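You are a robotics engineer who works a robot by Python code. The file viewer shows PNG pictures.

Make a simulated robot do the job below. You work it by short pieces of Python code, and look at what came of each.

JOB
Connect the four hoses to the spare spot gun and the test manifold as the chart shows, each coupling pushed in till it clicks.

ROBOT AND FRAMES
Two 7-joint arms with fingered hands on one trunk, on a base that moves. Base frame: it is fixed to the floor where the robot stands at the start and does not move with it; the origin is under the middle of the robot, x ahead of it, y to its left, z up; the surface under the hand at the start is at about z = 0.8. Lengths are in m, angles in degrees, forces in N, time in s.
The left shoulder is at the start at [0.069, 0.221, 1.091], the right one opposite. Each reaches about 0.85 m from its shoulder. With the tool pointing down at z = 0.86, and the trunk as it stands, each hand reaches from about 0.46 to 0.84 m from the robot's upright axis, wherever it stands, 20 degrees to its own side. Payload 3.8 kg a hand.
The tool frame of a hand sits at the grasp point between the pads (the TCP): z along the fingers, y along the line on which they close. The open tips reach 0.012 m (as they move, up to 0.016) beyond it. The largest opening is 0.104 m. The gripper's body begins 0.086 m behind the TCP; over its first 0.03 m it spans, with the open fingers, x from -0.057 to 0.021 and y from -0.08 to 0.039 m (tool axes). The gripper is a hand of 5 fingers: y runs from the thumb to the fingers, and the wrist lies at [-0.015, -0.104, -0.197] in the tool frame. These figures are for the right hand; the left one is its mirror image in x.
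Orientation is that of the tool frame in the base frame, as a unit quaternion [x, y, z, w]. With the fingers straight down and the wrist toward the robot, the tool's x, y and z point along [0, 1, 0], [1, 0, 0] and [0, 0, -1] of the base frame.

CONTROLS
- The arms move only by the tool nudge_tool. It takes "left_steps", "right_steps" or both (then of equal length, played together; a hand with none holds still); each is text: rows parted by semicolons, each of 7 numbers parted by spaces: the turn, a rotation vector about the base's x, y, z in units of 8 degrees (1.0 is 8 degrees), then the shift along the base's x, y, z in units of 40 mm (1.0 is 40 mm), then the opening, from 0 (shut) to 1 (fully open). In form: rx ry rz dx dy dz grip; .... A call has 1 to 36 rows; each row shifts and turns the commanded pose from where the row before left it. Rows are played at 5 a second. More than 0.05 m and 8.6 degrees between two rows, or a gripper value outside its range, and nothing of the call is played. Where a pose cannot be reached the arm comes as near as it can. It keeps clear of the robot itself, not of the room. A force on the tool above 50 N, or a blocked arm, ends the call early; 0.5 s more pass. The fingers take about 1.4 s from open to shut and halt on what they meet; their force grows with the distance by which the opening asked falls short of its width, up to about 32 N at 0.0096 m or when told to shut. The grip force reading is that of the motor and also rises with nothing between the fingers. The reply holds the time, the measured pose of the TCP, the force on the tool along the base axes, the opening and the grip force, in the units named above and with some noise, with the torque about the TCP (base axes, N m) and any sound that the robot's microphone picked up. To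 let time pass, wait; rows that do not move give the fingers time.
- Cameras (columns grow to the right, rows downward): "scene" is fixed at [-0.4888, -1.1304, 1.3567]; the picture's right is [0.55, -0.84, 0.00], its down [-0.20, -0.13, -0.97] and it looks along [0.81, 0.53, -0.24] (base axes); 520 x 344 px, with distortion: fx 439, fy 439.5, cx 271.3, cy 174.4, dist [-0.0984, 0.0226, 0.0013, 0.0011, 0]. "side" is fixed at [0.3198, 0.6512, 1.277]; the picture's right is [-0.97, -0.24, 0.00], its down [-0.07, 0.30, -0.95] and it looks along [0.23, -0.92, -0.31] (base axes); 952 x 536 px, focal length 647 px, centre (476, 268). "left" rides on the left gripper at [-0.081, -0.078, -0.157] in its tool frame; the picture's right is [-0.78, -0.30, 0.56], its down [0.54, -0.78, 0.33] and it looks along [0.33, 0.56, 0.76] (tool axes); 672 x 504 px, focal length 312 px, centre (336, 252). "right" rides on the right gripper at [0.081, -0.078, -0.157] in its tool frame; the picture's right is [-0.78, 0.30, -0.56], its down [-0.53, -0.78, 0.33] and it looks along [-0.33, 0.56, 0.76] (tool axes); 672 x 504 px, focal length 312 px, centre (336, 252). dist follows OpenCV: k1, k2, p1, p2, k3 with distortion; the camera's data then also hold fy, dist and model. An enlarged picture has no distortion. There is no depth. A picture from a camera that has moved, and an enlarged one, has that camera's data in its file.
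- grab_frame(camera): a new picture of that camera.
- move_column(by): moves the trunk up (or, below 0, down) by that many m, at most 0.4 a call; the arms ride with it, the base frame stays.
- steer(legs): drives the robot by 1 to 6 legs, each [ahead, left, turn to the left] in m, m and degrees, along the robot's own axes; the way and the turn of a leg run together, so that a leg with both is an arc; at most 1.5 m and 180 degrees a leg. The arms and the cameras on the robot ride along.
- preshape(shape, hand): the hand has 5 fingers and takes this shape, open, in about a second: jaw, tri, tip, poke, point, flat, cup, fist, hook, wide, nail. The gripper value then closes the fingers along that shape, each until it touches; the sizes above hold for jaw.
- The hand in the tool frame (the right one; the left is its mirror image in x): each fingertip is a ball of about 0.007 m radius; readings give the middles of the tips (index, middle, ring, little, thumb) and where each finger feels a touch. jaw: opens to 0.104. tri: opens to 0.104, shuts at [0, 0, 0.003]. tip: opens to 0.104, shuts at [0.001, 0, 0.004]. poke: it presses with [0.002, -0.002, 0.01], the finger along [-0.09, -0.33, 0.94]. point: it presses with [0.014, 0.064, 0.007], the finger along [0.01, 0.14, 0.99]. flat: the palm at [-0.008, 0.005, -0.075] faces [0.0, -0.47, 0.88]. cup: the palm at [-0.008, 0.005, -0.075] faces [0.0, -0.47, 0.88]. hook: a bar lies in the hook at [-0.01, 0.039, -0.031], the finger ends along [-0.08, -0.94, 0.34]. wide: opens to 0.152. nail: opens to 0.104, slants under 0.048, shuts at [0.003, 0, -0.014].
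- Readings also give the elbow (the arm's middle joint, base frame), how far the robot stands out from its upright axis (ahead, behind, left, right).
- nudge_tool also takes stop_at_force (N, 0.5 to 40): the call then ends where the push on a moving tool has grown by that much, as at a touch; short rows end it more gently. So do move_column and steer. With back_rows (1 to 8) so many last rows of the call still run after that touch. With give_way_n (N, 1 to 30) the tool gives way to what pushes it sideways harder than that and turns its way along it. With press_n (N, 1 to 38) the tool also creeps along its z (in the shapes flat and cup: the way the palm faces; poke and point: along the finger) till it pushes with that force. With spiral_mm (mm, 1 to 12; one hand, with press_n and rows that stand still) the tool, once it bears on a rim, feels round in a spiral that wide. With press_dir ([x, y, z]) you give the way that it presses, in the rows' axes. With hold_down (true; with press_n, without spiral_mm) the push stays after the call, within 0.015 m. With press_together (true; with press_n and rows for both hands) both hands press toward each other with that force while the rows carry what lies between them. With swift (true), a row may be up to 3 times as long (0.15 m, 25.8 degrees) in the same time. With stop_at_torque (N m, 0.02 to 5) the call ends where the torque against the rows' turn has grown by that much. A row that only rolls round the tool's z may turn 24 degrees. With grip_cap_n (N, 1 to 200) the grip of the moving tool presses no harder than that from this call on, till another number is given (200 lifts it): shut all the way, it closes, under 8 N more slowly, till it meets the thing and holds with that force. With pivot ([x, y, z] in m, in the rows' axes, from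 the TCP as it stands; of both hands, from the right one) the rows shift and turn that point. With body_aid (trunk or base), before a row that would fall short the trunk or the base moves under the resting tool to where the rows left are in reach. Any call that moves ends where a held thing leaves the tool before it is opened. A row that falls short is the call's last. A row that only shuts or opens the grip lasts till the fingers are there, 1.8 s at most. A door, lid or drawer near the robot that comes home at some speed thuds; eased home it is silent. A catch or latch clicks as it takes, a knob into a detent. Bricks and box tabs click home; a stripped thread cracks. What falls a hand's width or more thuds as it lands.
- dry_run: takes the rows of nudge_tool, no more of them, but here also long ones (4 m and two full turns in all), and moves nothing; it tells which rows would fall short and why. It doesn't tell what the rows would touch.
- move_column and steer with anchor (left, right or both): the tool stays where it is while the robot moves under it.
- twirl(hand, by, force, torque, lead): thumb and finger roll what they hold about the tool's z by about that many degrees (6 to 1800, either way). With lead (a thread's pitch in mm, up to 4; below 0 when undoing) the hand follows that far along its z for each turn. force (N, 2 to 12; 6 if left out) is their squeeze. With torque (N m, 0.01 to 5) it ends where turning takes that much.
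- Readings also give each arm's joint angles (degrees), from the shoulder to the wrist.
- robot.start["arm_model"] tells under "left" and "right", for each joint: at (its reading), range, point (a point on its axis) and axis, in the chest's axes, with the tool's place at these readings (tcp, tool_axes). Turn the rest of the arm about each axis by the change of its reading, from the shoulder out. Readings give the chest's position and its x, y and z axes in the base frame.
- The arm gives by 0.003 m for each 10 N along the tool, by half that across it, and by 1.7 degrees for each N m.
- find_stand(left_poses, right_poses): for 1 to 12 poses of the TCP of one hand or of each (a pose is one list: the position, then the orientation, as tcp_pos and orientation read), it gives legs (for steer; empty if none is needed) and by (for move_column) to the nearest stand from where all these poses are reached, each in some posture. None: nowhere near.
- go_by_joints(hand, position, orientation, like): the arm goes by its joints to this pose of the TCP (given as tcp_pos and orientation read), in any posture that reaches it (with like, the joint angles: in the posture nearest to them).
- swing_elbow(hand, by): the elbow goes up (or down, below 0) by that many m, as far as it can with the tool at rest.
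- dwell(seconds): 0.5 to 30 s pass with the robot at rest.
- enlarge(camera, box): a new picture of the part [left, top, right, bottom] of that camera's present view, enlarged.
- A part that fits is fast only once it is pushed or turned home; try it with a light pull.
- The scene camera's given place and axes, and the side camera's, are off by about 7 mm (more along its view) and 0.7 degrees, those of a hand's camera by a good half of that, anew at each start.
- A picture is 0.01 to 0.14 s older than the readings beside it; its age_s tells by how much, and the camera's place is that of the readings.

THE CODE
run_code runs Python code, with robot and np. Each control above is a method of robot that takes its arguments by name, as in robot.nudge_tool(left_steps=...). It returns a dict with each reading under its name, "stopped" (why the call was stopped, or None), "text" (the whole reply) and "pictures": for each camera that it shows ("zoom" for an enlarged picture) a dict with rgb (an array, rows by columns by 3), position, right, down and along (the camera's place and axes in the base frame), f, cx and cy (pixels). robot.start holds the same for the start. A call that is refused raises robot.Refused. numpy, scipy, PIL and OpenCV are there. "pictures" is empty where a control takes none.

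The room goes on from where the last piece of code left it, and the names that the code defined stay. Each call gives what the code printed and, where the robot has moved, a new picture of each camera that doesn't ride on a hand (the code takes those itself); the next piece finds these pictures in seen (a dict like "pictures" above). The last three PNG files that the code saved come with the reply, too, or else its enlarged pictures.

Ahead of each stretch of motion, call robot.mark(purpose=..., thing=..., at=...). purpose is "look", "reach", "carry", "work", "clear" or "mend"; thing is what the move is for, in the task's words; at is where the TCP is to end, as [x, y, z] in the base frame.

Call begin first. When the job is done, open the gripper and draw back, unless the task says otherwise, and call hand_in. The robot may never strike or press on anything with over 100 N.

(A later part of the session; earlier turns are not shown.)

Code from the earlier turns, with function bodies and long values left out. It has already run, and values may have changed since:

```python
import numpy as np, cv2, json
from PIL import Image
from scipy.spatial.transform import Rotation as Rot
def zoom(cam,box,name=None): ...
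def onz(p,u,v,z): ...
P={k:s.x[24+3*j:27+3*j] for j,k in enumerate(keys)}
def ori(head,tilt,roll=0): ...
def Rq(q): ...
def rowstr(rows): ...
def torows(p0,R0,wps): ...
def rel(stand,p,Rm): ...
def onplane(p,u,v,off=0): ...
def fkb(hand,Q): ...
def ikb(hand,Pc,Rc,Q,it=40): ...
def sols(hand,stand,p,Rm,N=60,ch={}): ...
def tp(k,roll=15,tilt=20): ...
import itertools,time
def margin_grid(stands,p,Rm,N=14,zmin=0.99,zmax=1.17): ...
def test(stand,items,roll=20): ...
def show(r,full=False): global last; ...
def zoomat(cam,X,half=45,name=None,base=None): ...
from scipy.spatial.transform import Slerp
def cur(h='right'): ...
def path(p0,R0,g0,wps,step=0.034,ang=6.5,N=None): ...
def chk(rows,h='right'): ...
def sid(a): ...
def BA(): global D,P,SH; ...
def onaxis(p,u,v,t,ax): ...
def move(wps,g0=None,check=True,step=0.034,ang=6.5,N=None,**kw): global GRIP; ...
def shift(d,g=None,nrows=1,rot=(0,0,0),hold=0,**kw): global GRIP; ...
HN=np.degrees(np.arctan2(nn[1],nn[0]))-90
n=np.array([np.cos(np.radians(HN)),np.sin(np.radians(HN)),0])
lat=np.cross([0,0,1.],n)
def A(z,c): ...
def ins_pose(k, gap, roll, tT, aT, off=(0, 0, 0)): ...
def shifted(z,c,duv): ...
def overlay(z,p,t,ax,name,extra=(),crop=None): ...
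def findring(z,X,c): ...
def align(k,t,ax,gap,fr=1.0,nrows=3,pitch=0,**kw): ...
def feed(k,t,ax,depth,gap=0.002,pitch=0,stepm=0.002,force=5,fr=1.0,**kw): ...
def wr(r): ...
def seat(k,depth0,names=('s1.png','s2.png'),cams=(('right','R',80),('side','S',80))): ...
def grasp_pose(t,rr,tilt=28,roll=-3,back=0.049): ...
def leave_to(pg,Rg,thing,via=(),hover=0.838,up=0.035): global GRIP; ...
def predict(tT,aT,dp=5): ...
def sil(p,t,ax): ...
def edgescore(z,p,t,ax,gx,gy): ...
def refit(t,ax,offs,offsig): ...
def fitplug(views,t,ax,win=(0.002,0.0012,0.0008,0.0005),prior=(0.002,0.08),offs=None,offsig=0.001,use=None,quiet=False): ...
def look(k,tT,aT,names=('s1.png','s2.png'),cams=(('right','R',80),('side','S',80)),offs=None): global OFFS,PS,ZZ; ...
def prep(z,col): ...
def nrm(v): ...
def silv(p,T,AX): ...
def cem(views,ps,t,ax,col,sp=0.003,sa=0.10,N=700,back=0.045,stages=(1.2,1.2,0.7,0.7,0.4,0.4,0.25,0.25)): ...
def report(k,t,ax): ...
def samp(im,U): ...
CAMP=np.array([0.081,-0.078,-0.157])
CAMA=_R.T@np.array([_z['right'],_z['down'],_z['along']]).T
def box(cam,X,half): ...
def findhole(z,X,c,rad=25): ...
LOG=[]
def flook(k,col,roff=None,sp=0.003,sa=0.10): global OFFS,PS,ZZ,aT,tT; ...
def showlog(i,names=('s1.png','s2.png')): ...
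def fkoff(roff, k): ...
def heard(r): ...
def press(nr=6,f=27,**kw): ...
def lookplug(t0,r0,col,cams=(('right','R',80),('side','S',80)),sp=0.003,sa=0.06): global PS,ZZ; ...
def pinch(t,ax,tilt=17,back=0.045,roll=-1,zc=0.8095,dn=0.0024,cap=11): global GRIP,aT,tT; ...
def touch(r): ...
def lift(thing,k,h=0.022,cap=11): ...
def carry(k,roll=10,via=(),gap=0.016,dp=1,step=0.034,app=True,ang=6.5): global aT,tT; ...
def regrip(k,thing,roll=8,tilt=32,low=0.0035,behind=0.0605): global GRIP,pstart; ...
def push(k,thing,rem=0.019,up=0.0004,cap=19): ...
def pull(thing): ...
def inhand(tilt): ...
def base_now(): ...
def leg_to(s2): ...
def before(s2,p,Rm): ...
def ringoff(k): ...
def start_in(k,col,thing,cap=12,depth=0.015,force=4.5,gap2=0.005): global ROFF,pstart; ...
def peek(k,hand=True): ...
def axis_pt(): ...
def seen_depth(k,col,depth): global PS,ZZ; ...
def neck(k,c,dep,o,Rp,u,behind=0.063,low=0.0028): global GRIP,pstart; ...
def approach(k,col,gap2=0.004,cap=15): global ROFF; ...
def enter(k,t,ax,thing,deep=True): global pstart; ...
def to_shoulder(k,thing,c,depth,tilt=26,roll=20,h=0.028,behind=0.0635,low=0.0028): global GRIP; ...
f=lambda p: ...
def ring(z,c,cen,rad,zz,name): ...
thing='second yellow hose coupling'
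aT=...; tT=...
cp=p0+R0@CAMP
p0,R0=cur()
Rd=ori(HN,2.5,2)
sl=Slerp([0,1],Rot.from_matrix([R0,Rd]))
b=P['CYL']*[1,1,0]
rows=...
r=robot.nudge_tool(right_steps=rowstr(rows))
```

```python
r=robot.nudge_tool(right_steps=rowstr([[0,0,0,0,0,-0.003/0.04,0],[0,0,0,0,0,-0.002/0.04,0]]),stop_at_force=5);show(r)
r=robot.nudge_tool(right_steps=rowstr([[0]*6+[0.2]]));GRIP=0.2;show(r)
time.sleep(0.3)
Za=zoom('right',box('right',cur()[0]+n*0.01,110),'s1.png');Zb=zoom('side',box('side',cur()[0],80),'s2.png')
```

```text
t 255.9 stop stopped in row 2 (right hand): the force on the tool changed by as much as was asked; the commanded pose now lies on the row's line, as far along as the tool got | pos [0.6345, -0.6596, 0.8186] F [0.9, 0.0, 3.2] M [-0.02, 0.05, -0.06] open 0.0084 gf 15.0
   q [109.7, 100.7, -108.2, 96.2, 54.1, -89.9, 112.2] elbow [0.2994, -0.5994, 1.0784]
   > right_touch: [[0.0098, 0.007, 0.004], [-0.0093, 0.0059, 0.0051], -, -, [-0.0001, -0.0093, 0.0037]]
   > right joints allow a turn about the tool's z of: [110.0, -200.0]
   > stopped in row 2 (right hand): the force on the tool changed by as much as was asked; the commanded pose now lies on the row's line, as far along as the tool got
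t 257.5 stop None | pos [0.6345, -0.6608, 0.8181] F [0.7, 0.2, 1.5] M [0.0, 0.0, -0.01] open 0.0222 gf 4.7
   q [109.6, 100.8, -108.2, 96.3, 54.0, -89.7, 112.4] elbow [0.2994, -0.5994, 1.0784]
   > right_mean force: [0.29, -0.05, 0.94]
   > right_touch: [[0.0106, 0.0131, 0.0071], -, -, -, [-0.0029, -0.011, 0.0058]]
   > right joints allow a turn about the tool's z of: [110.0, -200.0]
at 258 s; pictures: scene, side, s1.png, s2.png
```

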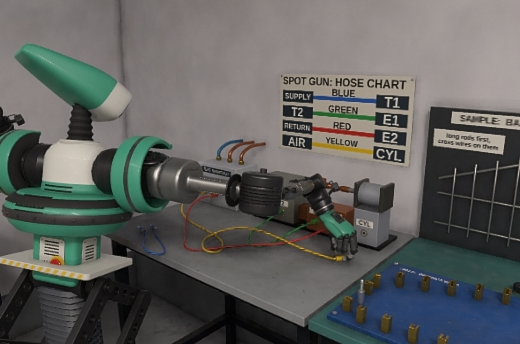

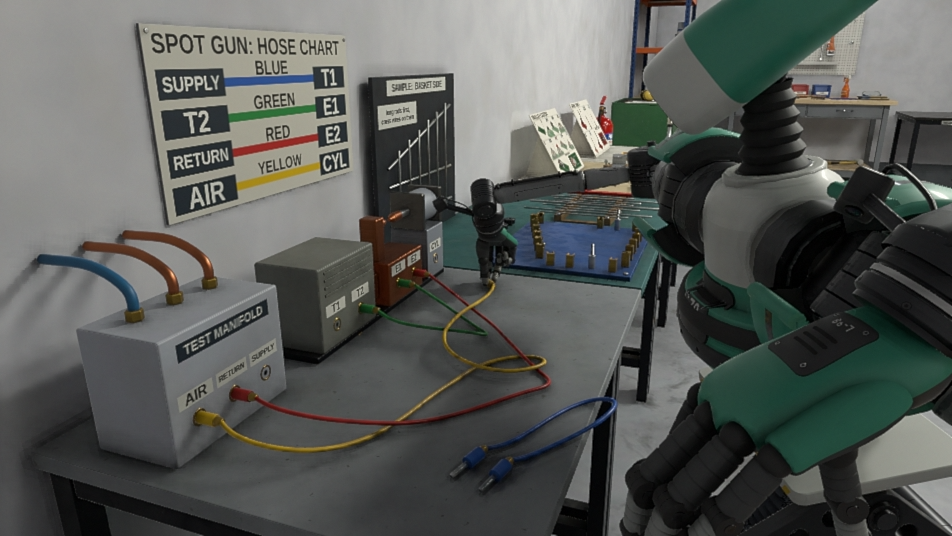

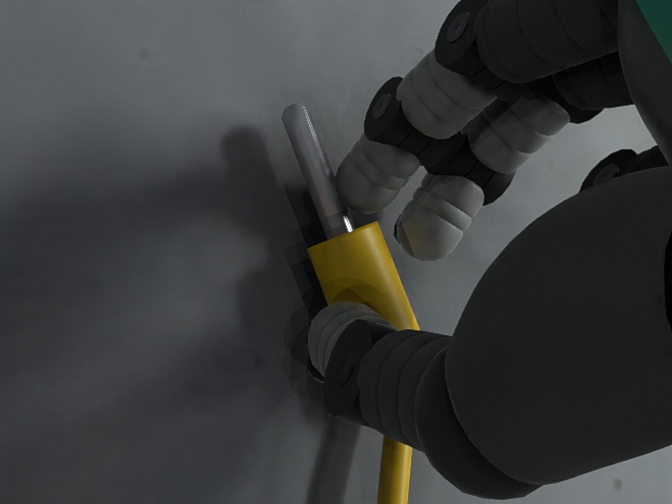

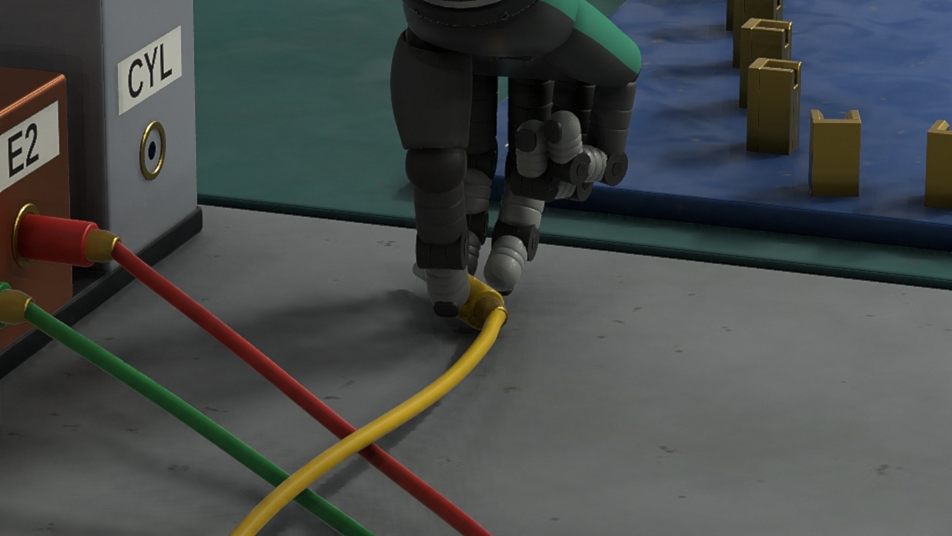

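```python
for i,(k,Z_,P_,t_,a_) in enumerate(LOG):
    z=Z_[0][0];B=np.c_[z['right'],z['down'],z['along']];pp_=A(z,'R');B=np.c_[pp_['right'],pp_['down'],pp_['along']];R_=B@CAMA.T;p_=pp_['position']-R_@CAMP
    print(i,k,'gap %.1f'%(-(t_-P[k])@n*1e3),'tT',np.round(R_.T@(t_-p_)*1e3,1),'yawT %.1f pitchT(down+) %.1f'%tuple(np.degrees(np.arcsin((R_.T@a_)[1:]))),'hand tilt %.1f roll %.1f'%(np.degrees(np.arcsin(R_[2,0])),np.degrees(np.arcsin(-R_[2,1]))))
p0,R0=cur()
t0=onz(A(Za,'R'),293,108,0.811);r0=onz(A(Za,'R'),345,237,0.810);print(t0,r0,np.degrees(np.arctan2(*(t0-r0)[1::-1])))
t,ax=lookplug(t0,r0,'Y',cams=(('right','R',80),('scene','C',43)));print(t,ax,R0.T@(t-p0),R0.T@ax)
```

```text
0 T2 gap 12.1 tT [43.7 -9.  21.3] yawT -10.2 pitchT(down+) 17.6 hand tilt 25.6 roll 9.8
1 T2 gap 6.3 tT [43.1 -9.2 19.5] yawT -10.6 pitchT(down+) 15.4 hand tilt 15.5 roll 8.6
2 T2 gap -10.5 tT [50.9 -4.1 28.7] yawT -2.6 pitchT(down+) 30.3 hand tilt 31.8 roll 7.8
3 E2 gap 16.4 tT [41.3 -2.1 12.5] yawT 2.4 pitchT(down+) 9.8 hand tilt 14.6 roll 9.8
4 E2 gap 4.2 tT [42.2 -3.  10. ] yawT 2.2 pitchT(down+) 7.1 hand tilt 9.5 roll 9.9
5 RETURN gap 44.5 tT [38.9 -5.2  6.6] yawT -5.7 pitchT(down+) 3.3 hand tilt 2.5 roll 23.6
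6 RETURN gap 3.7 tT [40.9 -6.3  5.6] yawT -8.0 pitchT(down+) 3.9 hand tilt 0.6 roll 23.6
7 RETURN gap 2.8 tT [42.  -4.9  4.8] yawT -5.9 pitchT(down+) 3.2 hand tilt 0.6 roll 23.6
8 RETURN gap -17.5 tT [42.2 -2.5 51.3] yawT -0.1 pitchT(down+) 24.8 hand tilt 24.3 roll 20.1
9 AIR gap 42.3 tT [41.2 -5.2  6.4] yawT -5.1 pitchT(down+) 3.3 hand tilt 1.6 roll 22.2
10 AIR gap 2.9 tT [42.7 -7.1  8.2] yawT -6.5 pitchT(down+) 3.0 hand tilt 1.4 roll 21.9
11 AIR gap -17.0 tT [35.2  5.7 70.2] yawT -1.4 pitchT(down+) 23.3 hand tilt 22.9 roll 17.9
12 CYL gap 43.7 tT [40.3 -0.5  6.3] yawT 1.4 pitchT(down+) 2.8 hand tilt 1.5 roll 22.0
13 CYL gap 5.1 tT [40.1 -1.1  0.8] yawT 1.4 pitchT(down+) -5.1 hand tilt 3.5 roll 21.7
14 CYL gap 6.7 tT [38.8  2.8 -5.9] yawT 7.5 pitchT(down+) -18.0 hand tilt 3.5 roll 21.7
[ 0.6628 -0.6855  0.811 ] [ 0.6431 -0.6647  0.81  ] -46.43970274272039
fit: n 84 inl 69 tip [ 0.6624 -0.6888  0.8064] head -47.3 pitch 1.6 off mm [-0.8058 -2.0283]
[ 0.6624 -0.6888  0.8064] [ 0.6774 -0.7351  0.0277] [0.0302 0.0254 0.012 ] [ 0.7525  0.6581 -0.0241]
at 258 s; pictures: s1.png, s2.png
```

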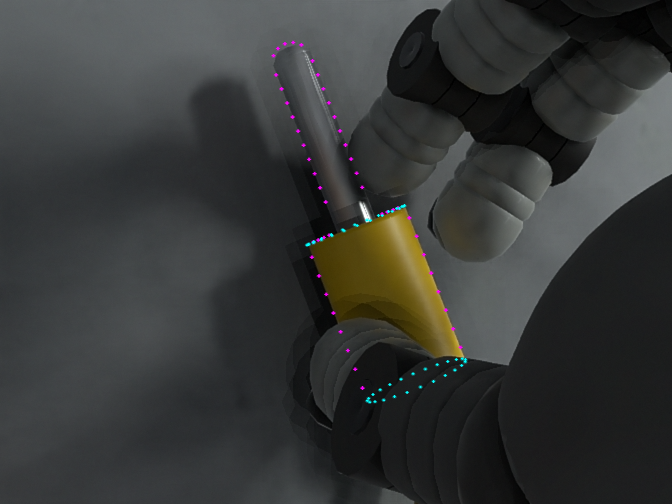

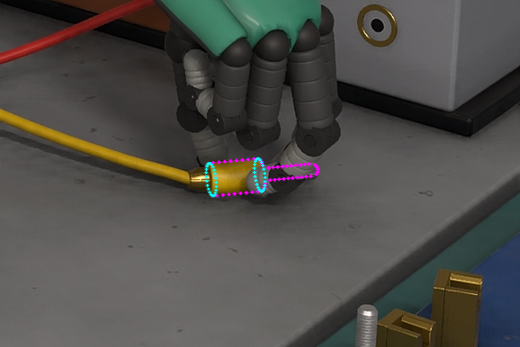

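```python
robot.mark(purpose='mend',thing='draw the yellow coupling back from the cylinder and line the fingers up with it',at=[0.60,-0.655,0.817])
p0,R0=cur()
def camclear(p_,R_):
    B=R_@CAMA;cc=p_+R_@CAMP-B[:,2]*0.018
    K=np.array([cc+B@np.array([a,b_,c_])*0.015 for a in(-1,1) for b_ in(-1,1) for c_ in(-1,1)])
    return -((K-P['CYL'])@n).max(),K[:,2].min()
W=[(p0-n*0.008,R0,0.2),(p0-n*0.018,R0,0.2),(p0-n*0.027,ori(-11,2.5,1.5),0.21),(p0-n*0.033+lat*0.001,ori(-18,2.5,1),0.22),(p0-n*0.035+lat*0.002,ori(-25,2.5,0),0.23),(p0-n*0.036+lat*0.002,ori(-32,2.5,-0.5),0.24),(p0-n*0.036+lat*0.002,ori(-39,2.5,-1),0.24),(p0-n*0.036+lat*0.002,ori(-45,2.5,-1),0.24)]
print([round(camclear(w[0],w[1])[0],3) for w in W])
rows=torows(p0,R0,W)
if chk(rows):
    r=robot.nudge_tool(right_steps=rowstr(rows),stop_at_force=6);GRIP=0.24;show(r)
    time.sleep(0.3)
    Za=zoom('right',box('right',cur()[0]+n*0.01,110),'s1.png');Zb=zoom('scene',box('scene',cur()[0],43),'s2.png')
```

```text
[np.float64(0.035), np.float64(0.045), np.float64(0.047), np.float64(0.044), np.float64(0.039), np.float64(0.034), np.float64(0.029), np.float64(0.026)]
8 rows: every row is in reach
t 260.3 stop None | pos [0.5982, -0.6554, 0.8179] F [-0.4, 0.8, -0.1] M [0.0, 0.0, -0.01] open 0.0248 gf 0.1
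   q [107.0, 92.9, -107.7, 87.1, 67.1, -107.9, 145.2] elbow [0.3382, -0.5925, 1.0836]
   > right joints allow a turn about the tool's z of: [40.0, -290.0]
at 260 s; pictures: scene, side, s1.png, s2.png
```

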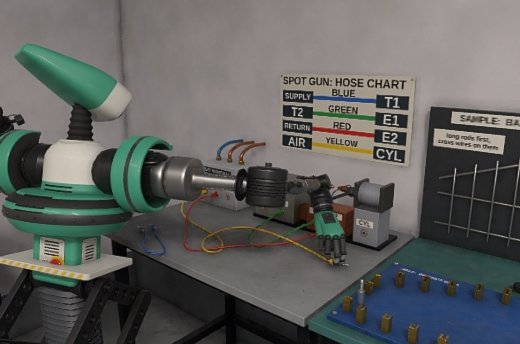

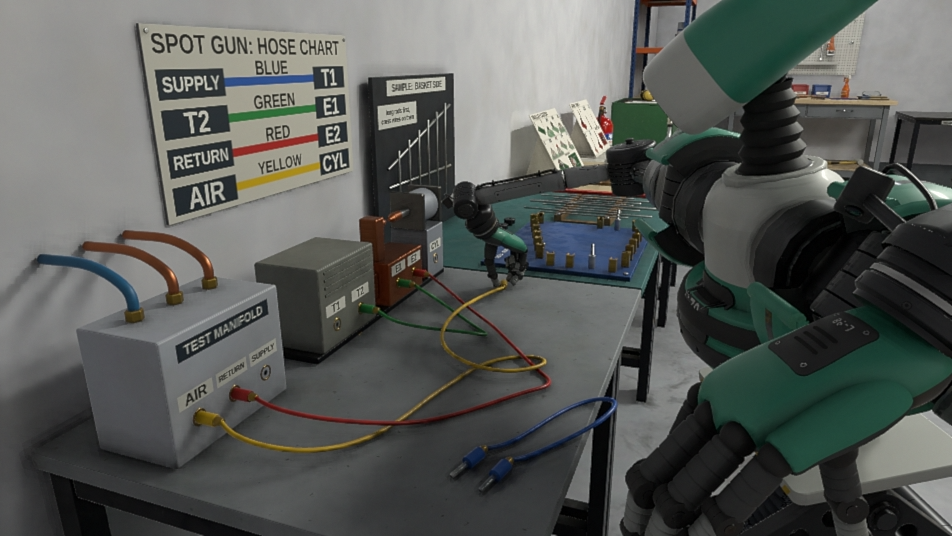

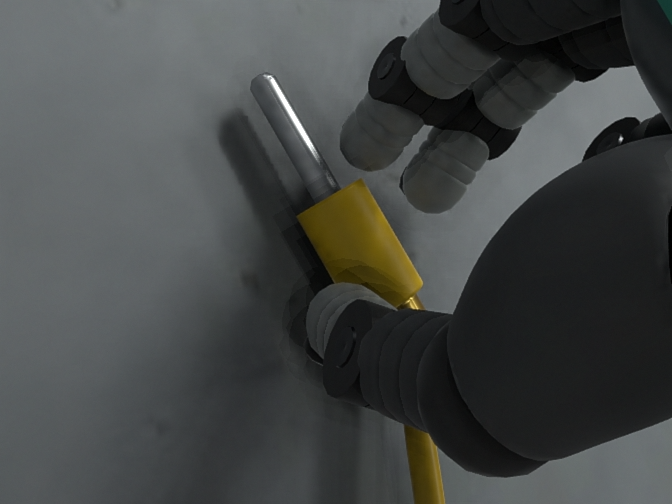

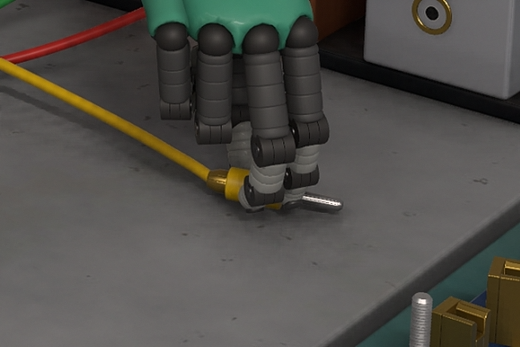

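```python
p0,R0=cur()
t0=onz(A(Za,'R'),260,76,0.807);r0=onz(A(Za,'R'),398,295,0.808);print(t0,r0,np.degrees(np.arctan2(*(t0-r0)[1::-1])))
t,ax=lookplug(t0,r0,'Y',cams=(('right','R',80),('scene','C',43)));print(t,ax,R0.T@(t-p0),R0.T@ax)
cam=PS[0]['position'];c_=t-ax*0.043;c2=cam+(c_-cam)*(0.8095-cam[2])/(c_[2]-cam[2]);tt=t+(c2-c_)
pg,Rg=grasp_pose(tt,tt-ax*0.065,tilt=2.5,back=0.043,roll=-1);print(pg,camclear(pg,Rg))
tT=np.array([0.042,-0.0005,0.0058]);aT=nrm(np.array([0.999,0.02,0.045]))
pi_,Ri=ins_pose('CYL',0.043,13,tT,aT)
w=[(pg+[0,0,0.004],Rg,0),(pg,Rg,0),(pg+[0,0,0.02],Rg,0),((pg+pi_)/2,ori(-30,2.5,6),0),(pi_,Ri,0),(pi_+n*0.06,Ri,0)]
print(robot.dry_run(right_steps=rowstr(torows(p0,R0,w)))['text'][:400]);print(camclear(pi_,Ri),camclear(pi_+n*.06,Ri))
```

```text
[ 0.6069 -0.6979  0.807 ] [ 0.5942 -0.645   0.808 ] -76.59150108863466
fit: n 81 inl 71 tip [ 0.6058 -0.6985  0.8043] head -80.4 pitch -3.8 off mm [-1.8106 -0.5855]
[ 0.6058 -0.6985  0.8043] [ 0.1656 -0.9839 -0.0664] [0.0354 0.0247 0.0155] [0.8125 0.5725 0.1104]
[ 0.5993 -0.6561  0.8133] (np.float64(0.031225675272059546), np.float64(0.9612488780336148))
every row is in reach
right fingertips at the last pose, as now bent (base frame): [[0.746, -0.696, 0.845], [0.728, -0.694, 0.844], [0.71, -0.68, 0.909], [0.698, -0.681, 0.916], [0.741, -0.657, 0.854]]
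(np.float64(-0.016682167450144593), np.float64(1.0202387034376086)) (np.float64(-0.07668216745014474), np.float64(1.0202387034376086))
at 260 s; pictures: scene, side, s1.png, s2.png
```

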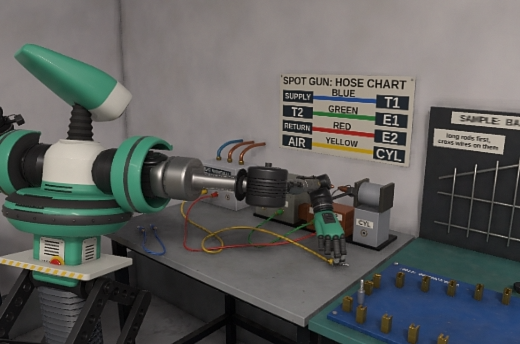

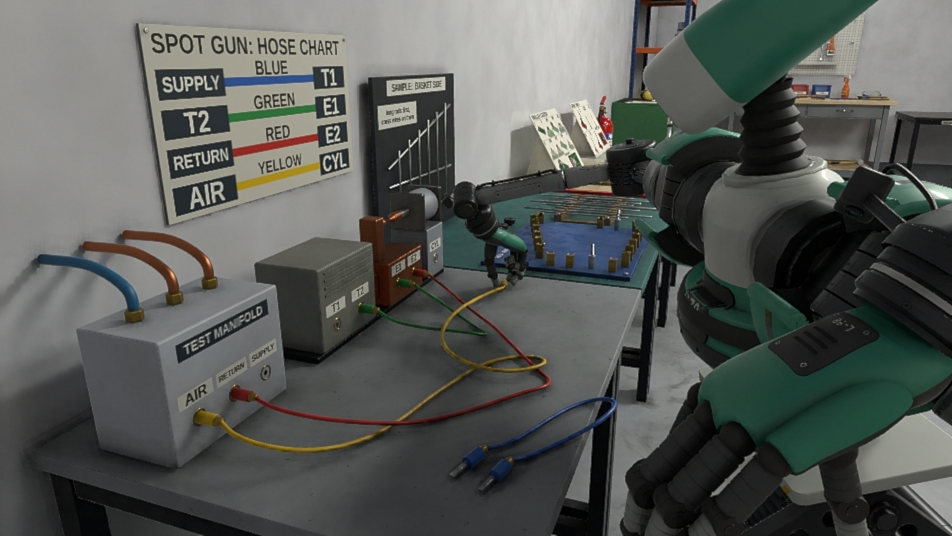

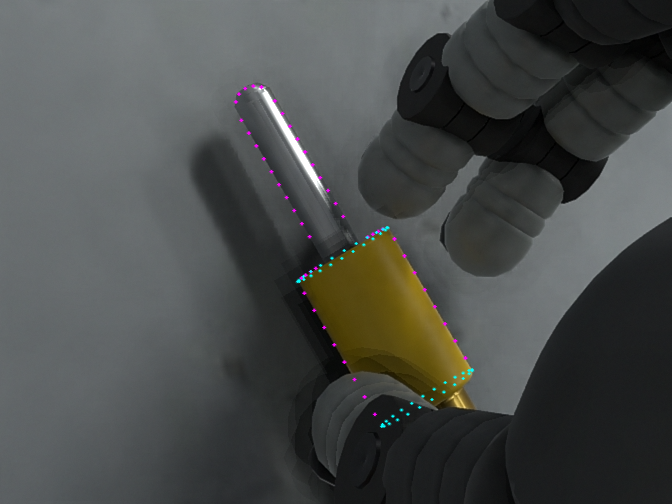

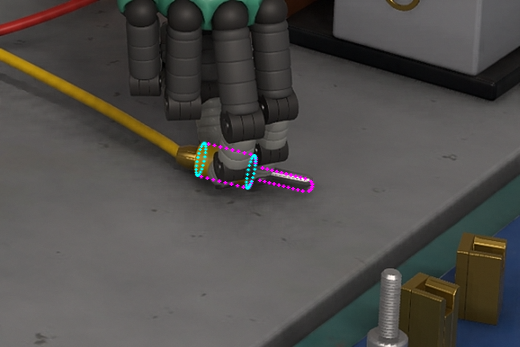

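```python
pg,Rg=grasp_pose(tt,tt-ax*0.065,tilt=1.2,back=0.043,roll=-1)
tT=np.array([0.042,-0.0005,0.0068]);aT=nrm(np.array([0.999,0.02,0.07]))
pi_,Ri=ins_pose('CYL',0.043,14,tT,aT,off=-lat*0.002)
def carryrows(ps,Rs):
    return path(ps,Rs,0,[(np.array([0.605,-0.68,0.85]),ori(-66,3,6),0),(np.array([0.63,-0.705,0.86]),ori(-42,4,12),0),(np.array([0.665,-0.70,0.857]),ori(-19,4,14),0),(pi_,Ri,0)],step=0.02,ang=6.5)+[[0]*7]
def play(ps,Rs,rows):
    out=[]
    for rw in rows:
        ps=ps+np.array(rw[3:6])*0.04;Rs=Rot.from_rotvec(np.radians(np.array(rw[:3])*8)).as_matrix()@Rs;out.append((ps,Rs))
    return out
rows=carryrows(pg+[0,0,0.02],Rg)
print([tuple(np.round(camclear(*q),3).tolist()) for q in play(pg+[0,0,0.02],Rg,rows)])
p0,R0=cur();print(robot.dry_run(right_steps=rowstr(torows(p0,R0,[(pg,Rg,0),(pg+[0,0,0.02],Rg,0)])+rows))['text'][:200])
```

```text
[(0.031, 0.987), (0.032, 1.0), (0.033, 1.01), (0.029, 1.016), (0.025, 1.022), (0.021, 1.026), (0.017, 1.028), (0.007, 1.028), (-0.002, 1.028), (-0.009, 1.027), (-0.012, 1.026), (-0.013, 1.024), (-0.012, 1.023), (-0.012, 1.023)]
every row is in reach
right fingertips at the last pose, as now bent (base frame): [[0.686, -0.691, 0.845], [0.669, -0.689, 0.844], [0.649, -0.676, 0.908], [0.636, -0.677, 0.915], [0.681, -0.653, 0.85
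at 260 s; pictures: scene, side
```

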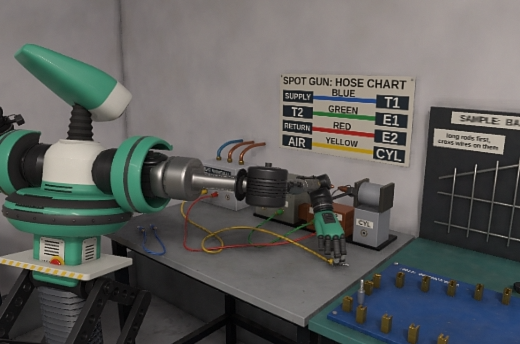

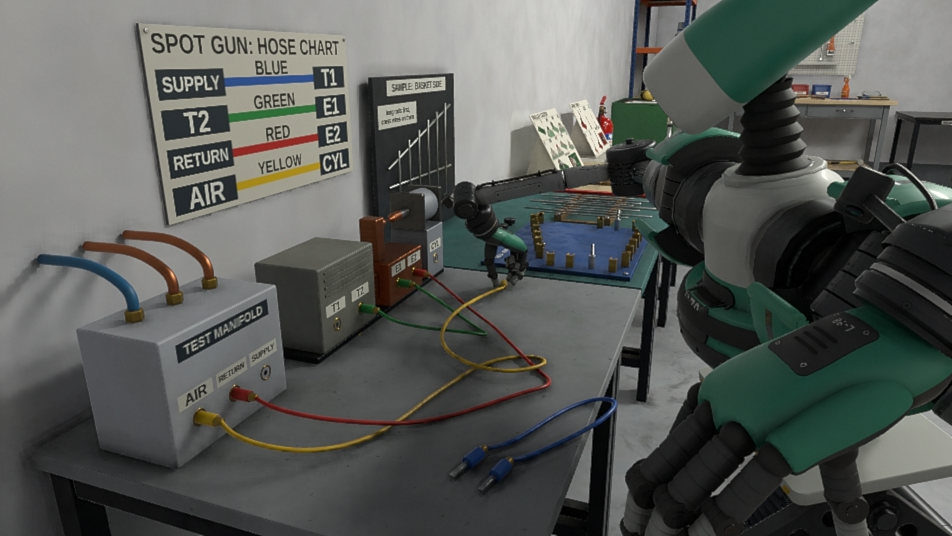

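```python
robot.mark(purpose='mend',thing='grip second yellow hose coupling anew',at=list(map(float,pg)))
p0,R0=cur();hz=pg*[1,1,0]+[0,0,0.819]
r=move([(hz,Rg,0.265)],ang=7)
p0,R0=cur()
r=robot.nudge_tool(right_steps=rowstr(torows(p0,R0,[(pg*[1,1,0]+[0,0,z],Rg,0.265) for z in (0.817,0.815,0.813,0.811,0.809,0.807,0.807)])),stop_at_force=4);show(r)
res=None;dep=None
if r['stopped'] and cur()[0][2]<0.8165:
    r=robot.nudge_tool(right_steps=rowstr([[0,0,0,0,0,-0.0018/0.04,0.265],[0]*6+[0],[0]*6+[0]]),grip_cap_n=16);GRIP=0;show(r)
    p0,R0=cur();print('tip heights',[(p0+R0@np.array(r['right_fingertips'][i]))[2] for i in (0,1,4)],R0.T@(tt-p0),R0.T@ax)
    tc=touch(r)
    if tc[0] is not None and tc[1] is not None and tc[4] is not None and lift(thing,'CYL',cap=22,h=0.02):
        p0,R0=cur();r=robot.nudge_tool(right_steps=rowstr(carryrows(p0,R0)));show(r);print(r['right_fingertips'])
        res=approach('CYL','Y',cap=22)
        if res is not None:
            t,ax,sc=res;print(tT,aT)
            if abs(ax[2])<0.06 and abs(ax@lat)<0.07 and np.linalg.norm(t-P['CYL']+n*0.004)<0.005:
                dep=enter('CYL',t,ax,thing);c=axis_pt();print(c)
        showlog(-1)
        a,b=peek('CYL',hand=False);Image.open('s2.png').save('s3.png');showlog(-1)
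```

```text
7 rows: every row is in reach
t 262.1 stop None | pos [0.5995, -0.657, 0.8179] F [-0.9, 0.2, -0.8] M [-0.04, 0.0, 0.01] open 0.0286 gf 0.1
   q [103.0, 82.8, -105.9, 63.9, 86.8, -113.9, 166.0] elbow [0.3838, -0.5684, 1.0834]
   > right joints allow a turn about the tool's z of: [10.0, -320.0]
t 264.0 stop stopped in row 7 (right hand): the force on the tool changed by as much as was asked; the commanded pose now lies on the row's line, as far along as the tool got | pos [0.5993, -0.6565, 0.8128] F [0.2, -1.2, 2.3] M [0.02, -0.05, 0.01] open 0.0269 gf 0.1
   q [102.1, 83.1, -105.8, 64.5, 87.3, -112.6, 166.8] elbow [0.3803, -0.5744, 1.0859]
   > right_touch: [-, -, -, -, [0.0045, -0.0249, 0.0123]]
   > right joints allow a turn about the tool's z of: [0.0, -320.0]
   > stopped in row 7 (right hand): the force on the tool changed by as much as was asked; the commanded pose now lies on the row's line, as far along as the tool got
t 265.6 stop None | pos [0.5998, -0.6555, 0.8135] F [1.0, 0.2, 5.0] M [0.0, -0.18, -0.01] open 0.0097 gf 16.4
   q [102.1, 83.1, -105.7, 64.5, 87.4, -112.4, 166.8] elbow [0.3803, -0.5744, 1.0859]
   > right_mean force: [1.37, -0.1, 6.86]
   > right_touch: [[0.0089, 0.0061, 0.0041], [-0.0089, 0.0059, 0.0034], -, -, [0.0008, -0.0118, 0.0047]]
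   > right joints allow a turn about the tool's z of: [10.0, -320.0]
tip heights [np.float64(0.810011063549753), np.float64(0.8103594538533702), np.float64(0.8101613406835634)] [ 0.0434 -0.0003  0.0079] [0.996  0.001  0.0897]
t 266.8 stop None | pos [0.5982, -0.6562, 0.8314] F [0.9, 0.3, 1.0] M [-0.03, 0.04, -0.01] open 0.0076 gf 21.8
   q [103.6, 83.9, -104.0, 65.4, 85.8, -115.6, 166.6] elbow [0.3812, -0.5739, 1.0856]
   > right_touch: [[0.0088, 0.0064, 0.0037], [-0.0086, 0.0058, 0.0035], -, -, [0.0001, -0.0096, 0.0031]]
   > right joints allow a turn about the tool's z of: [0.0, -320.0]
[0.0088, 0.0115, 0.0038] [0.0005, -0.0144, 0.0031]
contact below tip centres by -0.0 mm
t 269.9 stop None | pos [0.679, -0.6734, 0.8513] F [0.4, 0.4, -1.2] M [0.03, 0.01, -0.03] open 0.0076 gf 22.3
   q [104.1, 96.0, -95.5, 81.2, 67.2, -85.7, 99.9] elbow [0.3268, -0.596, 1.0875]
   > right_touch: [[0.01, 0.0069, 0.0047], [-0.0095, 0.0058, 0.004], -, -, [0.0005, -0.0098, 0.003]]
   > right joints allow a turn about the tool's z of: [60.0, -140.0]
[[0.0081, 0.0105, 0.0041], [-0.0101, 0.0104, 0.0043], [-0.0244, -0.0034, -0.0652], [-0.0372, -0.0056, -0.0712], [0.0009, -0.0142, 0.0027]]
  ring len px 169.5 (model 175.6) wid 20.0 (15.7)
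  roff [22.8819 -8.4393] score 32.4 CYL: gap 39.3 left -1.8 up -1.2 mm; yaw -2.7 pitch 1.4
shift [35.3797 -4.1826  2.2429] rot [0.1478 1.3636 2.708 ]
t 271.3 stop None | pos [0.7138, -0.6754, 0.8543] F [1.0, 0.4, -0.3] M [-0.01, -0.01, -0.05] open 0.0076 gf 21.3
   q [103.4, 87.6, -94.5, 69.6, 68.4, -85.0, 93.6] elbow [0.3648, -0.5814, 1.0878]
   > right_mean force: [0.01, -0.36, 0.02]
   > right_touch: [[0.0087, 0.0072, 0.0045], [-0.0089, 0.0055, 0.0041], -, -, [-0.0001, -0.0106, 0.0021]]
   > right joints allow a turn about the tool's z of: [40.0, -130.0]
  roff [22.8819 -8.4393] score 26.8 CYL: gap 4.6 left 1.4 up 0.8 mm; yaw 0.5 pitch -0.3
[0.0436 0.0007 0.0061] [0.9975 0.0525 0.0463]
shift [ 2.4288 -1.3447 -0.9598] rot [-0.0207 -0.1906 -0.3786]
t 273.7 stop stopped in row 9 (right hand): the force on the tool changed by as much as was asked; the commanded pose now lies on the row's line, as far along as the tool got | pos [0.7315, -0.6785, 0.8524] F [-2.2, 0.6, -0.3] M [-0.02, 0.0, -0.03] open 0.0077 gf 22.0
   q [102.5, 83.5, -94.2, 63.3, 68.9, -84.1, 92.3] elbow [0.3842, -0.5724, 1.087]
   > right_touch: [[0.0081, 0.0061, 0.0043], [-0.0093, 0.0045, 0.004], -, -, [-0.0014, -0.0101, 0.0023]]
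   > right joints allow a turn about the tool's z of: [30.0, -120.0]
   > stopped in row 9 (right hand): the force on the tool changed by as much as was asked; the commanded pose now lies on the row's line, as far along as the tool got
   F n/lat/z [-2.3  0.4 -0.3] M n/lat/z [-0.02 -0.   -0.03] adv 0.0179 [0.008, 0.0107, 0.004] [0.0003, -0.0154, 0.0028]
expected depth 13.3 mm
t 274.9 stop None | pos [0.7351, -0.6802, 0.8533] F [-8.1, 1.2, 0.6] M [0.01, 0.05, -0.04] open 0.0077 gf 22.0
   q [102.2, 81.8, -94.1, 60.6, 69.2, -83.9, 91.4] elbow [0.3944, -0.5642, 1.0858]
   > right_touch: [[0.0083, 0.0066, 0.0039], [-0.0097, 0.005, 0.0042], -, -, [-0.0012, -0.0092, 0.0028]]
   > right joints allow a turn about the tool's z of: [30.0, -120.0]
   F n/lat/z [-8.2  0.3  0.6] M n/lat/z [ 0.    0.05 -0.04] adv 0.0217 [0.008, 0.0107, 0.004] [-0.0014, -0.0152, 0.0023]
depth about 15.9
[ 0.7354 -0.6777  0.8504]
at 275 s; pictures: scene, side, s3.png, s1.png, s2.png
```

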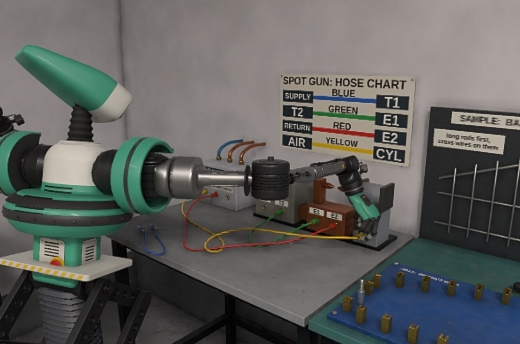

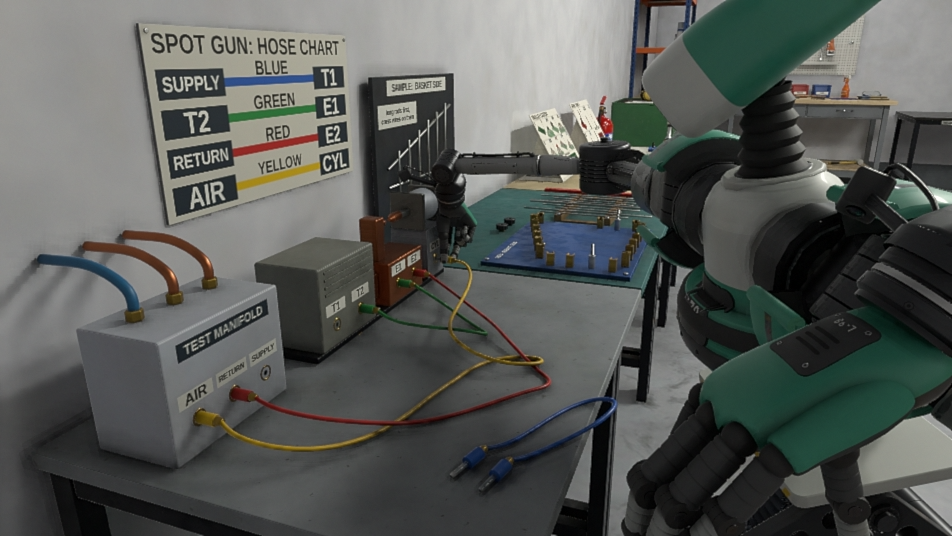

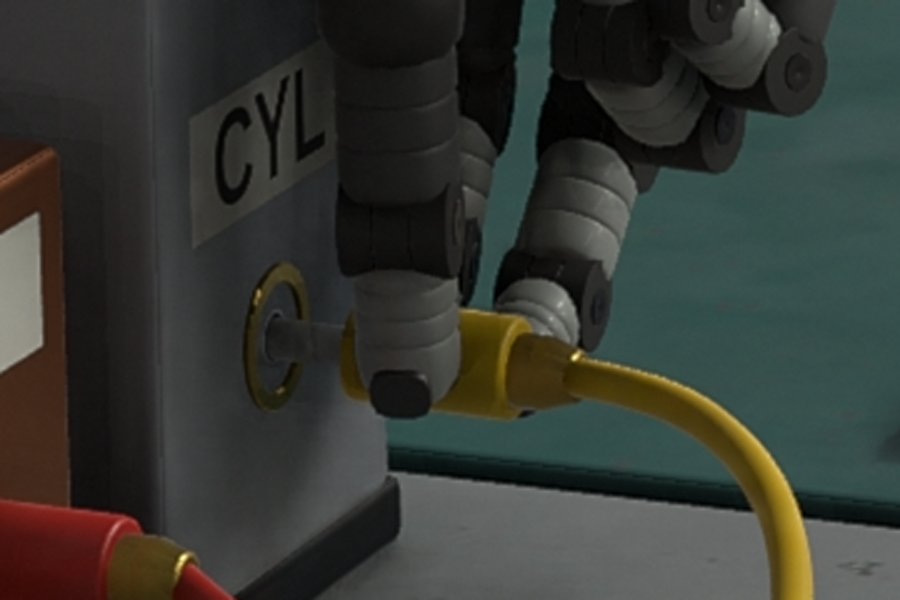

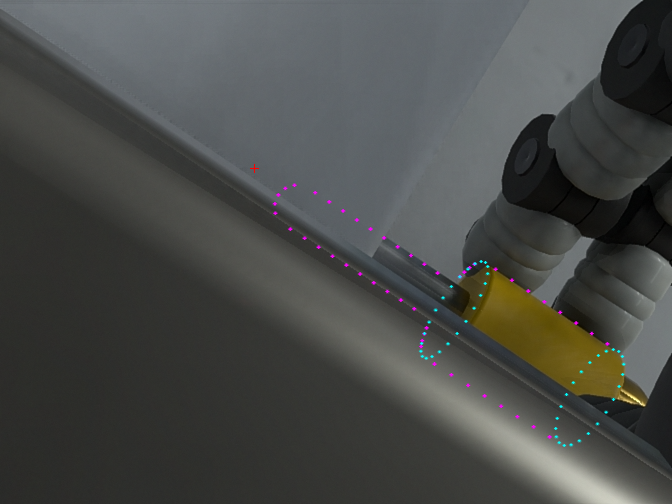

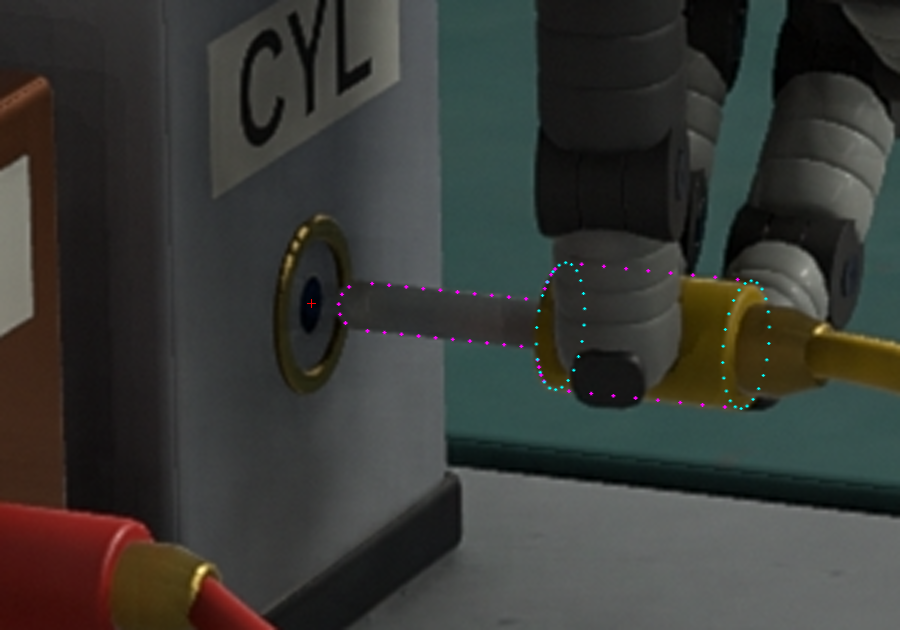

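```python
pp,Rp,u=to_shoulder('CYL',thing,c,dep,tilt=28,roll=14,h=0.028)
dep,o=seen_depth('CYL','Y',dep);showlog(-1);print(dep,o,c,(c-P['CYL'])@lat)
```

```text
10 rows: every row is in reach
t 277.2 stop None | pos [0.7346, -0.6799, 0.853] F [0.3, 0.3, 0.1] M [0.01, 0.0, 0.05] open 0.0229 gf 0.0
   q [102.2, 82.1, -94.0, 61.1, 69.1, -84.0, 91.5] elbow [0.3884, -0.5661, 1.0856]
   > right_mean force: [-0.27, 0.24, 0.2]
   > right joints allow a turn about the tool's z of: [30.0, -120.0]
t 279.0 stop None | pos [0.7165, -0.6843, 0.8759] F [-0.4, -0.3, 0.5] M [-0.01, 0.03, 0.03] open 0.0243 gf 0.0
   q [101.5, 103.2, -93.6, 90.8, 59.6, -68.9, 119.4] elbow [0.2887, -0.6053, 1.0871]
   > right joints allow a turn about the tool's z of: [90.0, -70.0]
t 279.9 stop None | pos [0.7166, -0.6844, 0.8763] F [0.7, -0.2, -0.7] M [0.01, 0.0, -0.01] open 0.0984 gf 0.1
   q [101.5, 103.1, -93.5, 90.7, 59.7, -69.0, 119.2] elbow [0.2887, -0.6053, 1.0871]
t 282.0 stop None | pos [0.7166, -0.6844, 0.8763] F [0.0, -0.7, -0.7] M [0.0, -0.02, 0.0] open 0.0197 gf 0.1
   q [101.5, 103.1, -93.5, 90.7, 59.7, -69.0, 119.2] elbow [0.2887, -0.6053, 1.0871]
   > right_mean force: [0.14, 0.0, -0.06]
   > right joints allow a turn about the tool's z of: [90.0, -70.0]
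  ring len px 135.6 (model 137.7) wid 29.6 (28.2)
CYL: gap -15.9 left -0.1 up 0.2 mm; yaw -1.5 pitch 1.2
  score 32.2 fk offset [-0.961  -3.2485]
0.015855482347577173 [-0.001  -0.0032] [ 0.7354 -0.6777  0.8504] -0.004111861975088378
at 282 s; pictures: scene, side, s1.png, s2.png
```

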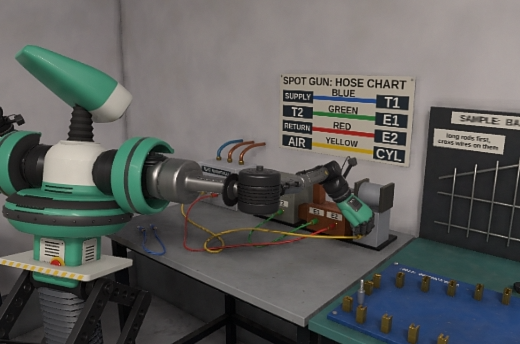

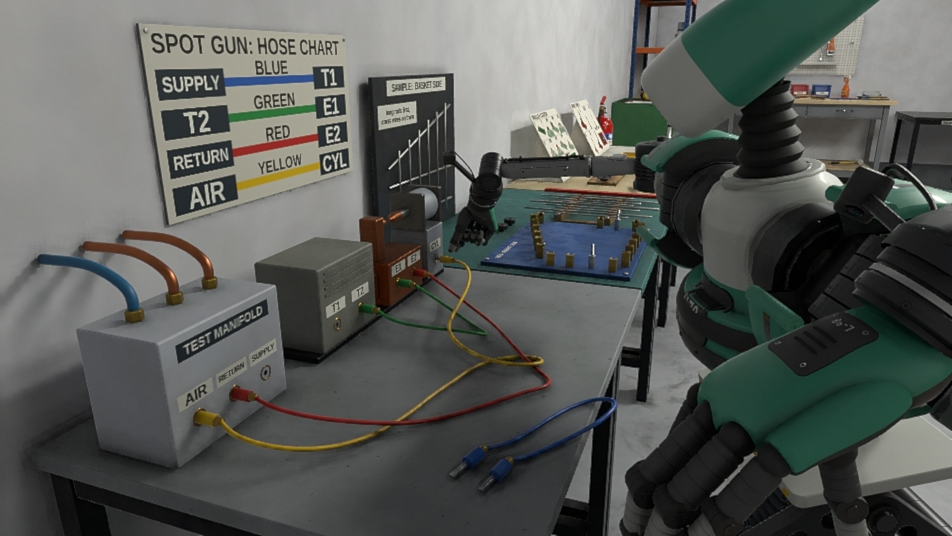

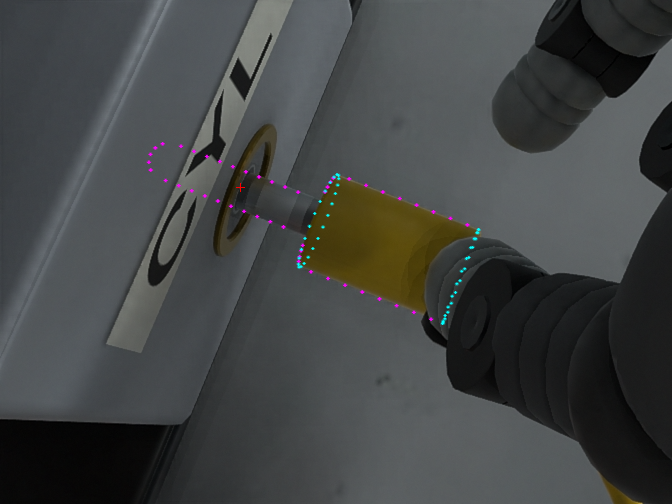

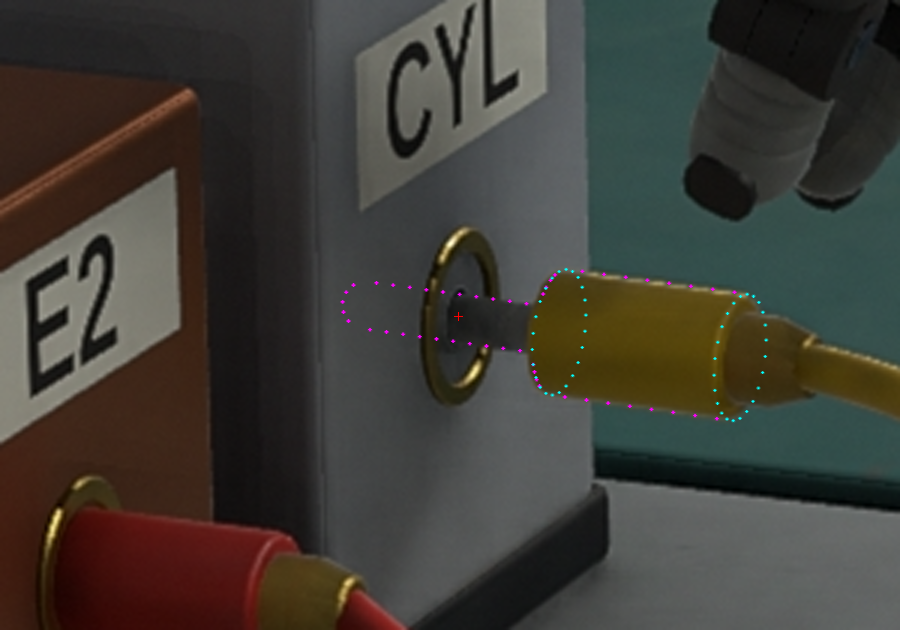

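```python
if neck('CYL',c,dep,o+np.array([0,0.0008]),Rp,u): ok=push('CYL','yellow hose coupling',rem=0.03-dep);print(ok)
a,b=peek('CYL')
```

```text
t 284.5 stop None | pos [0.7155, -0.6757, 0.8498] F [-0.6, -0.2, 0.5] M [-0.02, -0.02, -0.02] open 0.0046 gf 6.2
   q [99.3, 103.1, -96.1, 92.1, 58.6, -65.6, 123.1] elbow [0.2887, -0.6053, 1.0871]
   > right_mean force: [-0.31, 0.84, 0.03]
   > right_touch: [[0.0019, 0.0042, 0.0041], -, -, -, [0.0027, -0.0071, 0.0032]]
   > right joints allow a turn about the tool's z of: [90.0, -170.0]
   F n/lat/z [-0.4  0.8  0. ] M n/lat/z [-0.02 -0.02 -0.02] adv 0.0000 [0.0019, 0.0091, 0.0034] [0.0, -0.0131, 0.0037]
on the neck: True
t 286.6 stop None | pos [0.7175, -0.6786, 0.849] F [-25.9, 8.1, -1.0] M [0.01, 0.14, -0.18] open 0.0041 gf 18.5
   q [99.0, 100.3, -95.8, 88.6, 59.5, -66.8, 122.3] elbow [0.3034, -0.5997, 1.087]
   > right_mean force: [-24.46, 7.45, -0.09]
   > right_still pressing with: 27
   > right_touch: [[0.0025, 0.005, 0.0032], -, -, -, [-0.0032, -0.0086, 0.0027]]
   > right joints allow a turn about the tool's z of: [80.0, -160.0]
   F n/lat/z [-25.1   4.8  -0.1] M n/lat/z [-0.01  0.14 -0.18] adv 0.0023 [0.0013, 0.0063, 0.0047] [-0.0047, -0.0122, 0.0027]
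t 287.8 stop None | pos [0.7176, -0.6786, 0.8491] F [-26.8, 7.6, -0.1] M [0.02, 0.12, -0.16] open 0.0041 gf 18.6
   q [99.0, 100.3, -95.8, 88.6, 59.5, -66.8, 122.3] elbow [0.3034, -0.5997, 1.087]
   > right_mean force: [-26.67, 7.84, -0.08]
   > right_still pressing with: 27
   > right_touch: [[0.002, 0.0058, 0.0044], -, -, -, [-0.0033, -0.0079, 0.0015]]
   > right joints allow a turn about the tool's z of: [80.0, -160.0]
   F n/lat/z [-27.4   4.9  -0.1] M n/lat/z [ 0.01  0.12 -0.16] adv 0.0024 [0.0013, 0.0063, 0.0047] [-0.0047, -0.0122, 0.0027]
t 289.0 stop None | pos [0.7178, -0.6785, 0.8492] F [-25.6, 6.0, -0.8] M [-0.01, 0.12, -0.16] open 0.0041 gf 19.5
   q [98.9, 100.3, -95.8, 88.6, 59.4, -66.8, 122.4] elbow [0.3013, -0.6026, 1.0845]
   > right_mean force: [-25.81, 6.9, 0.14]
   > right_still pressing with: 27
   > right_touch: [[0.0032, 0.0059, 0.0042], -, -, -, [-0.0022, -0.0077, 0.0021]]
   > right joints allow a turn about the tool's z of: [80.0, -160.0]
   F n/lat/z [-26.4   4.1   0.1] M n/lat/z [-0.02  0.12 -0.16] adv 0.0026 [0.0013, 0.0063, 0.0047] [-0.0047, -0.0122, 0.0027]
t 290.2 stop None | pos [0.7216, -0.6782, 0.8493] F [-28.0, 6.3, -0.5] M [0.03, 0.19, -0.19] open 0.0041 gf 19.2
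   q [98.9, 100.0, -95.7, 88.4, 59.4, -66.9, 122.5] elbow [0.3058, -0.6007, 1.0872]
   > right_mean force: [-25.06, 5.5, -0.09]
   > right_still pressing with: 27
   > right_touch: [[0.0035, 0.0049, 0.004], -, -, -, [-0.0031, -0.0086, 0.0019]]
   > right joints allow a turn about the tool's z of: [80.0, -160.0]
   F n/lat/z [-25.5   2.8  -0.1] M n/lat/z [ 0.01  0.19 -0.19] adv 0.0063 [0.0009, 0.007, 0.0049] [-0.0051, -0.0116, 0.0022]
t 290.8 stop None | pos [0.7204, -0.6773, 0.8485] F [-16.4, 2.8, 0.3] M [0.0, 0.1, -0.12] open 0.004 gf 19.3
   q [98.6, 100.6, -95.5, 89.3, 59.2, -66.7, 123.1] elbow [0.3003, -0.6009, 1.0889]
   > right_touch: [[0.0022, 0.0048, 0.0035], -, -, -, [-0.0016, -0.0072, 0.0024]]
   > right joints allow a turn about the tool's z of: [80.0, -160.0]
False
at 291 s; pictures: scene, side, s1.png, s2.png
```

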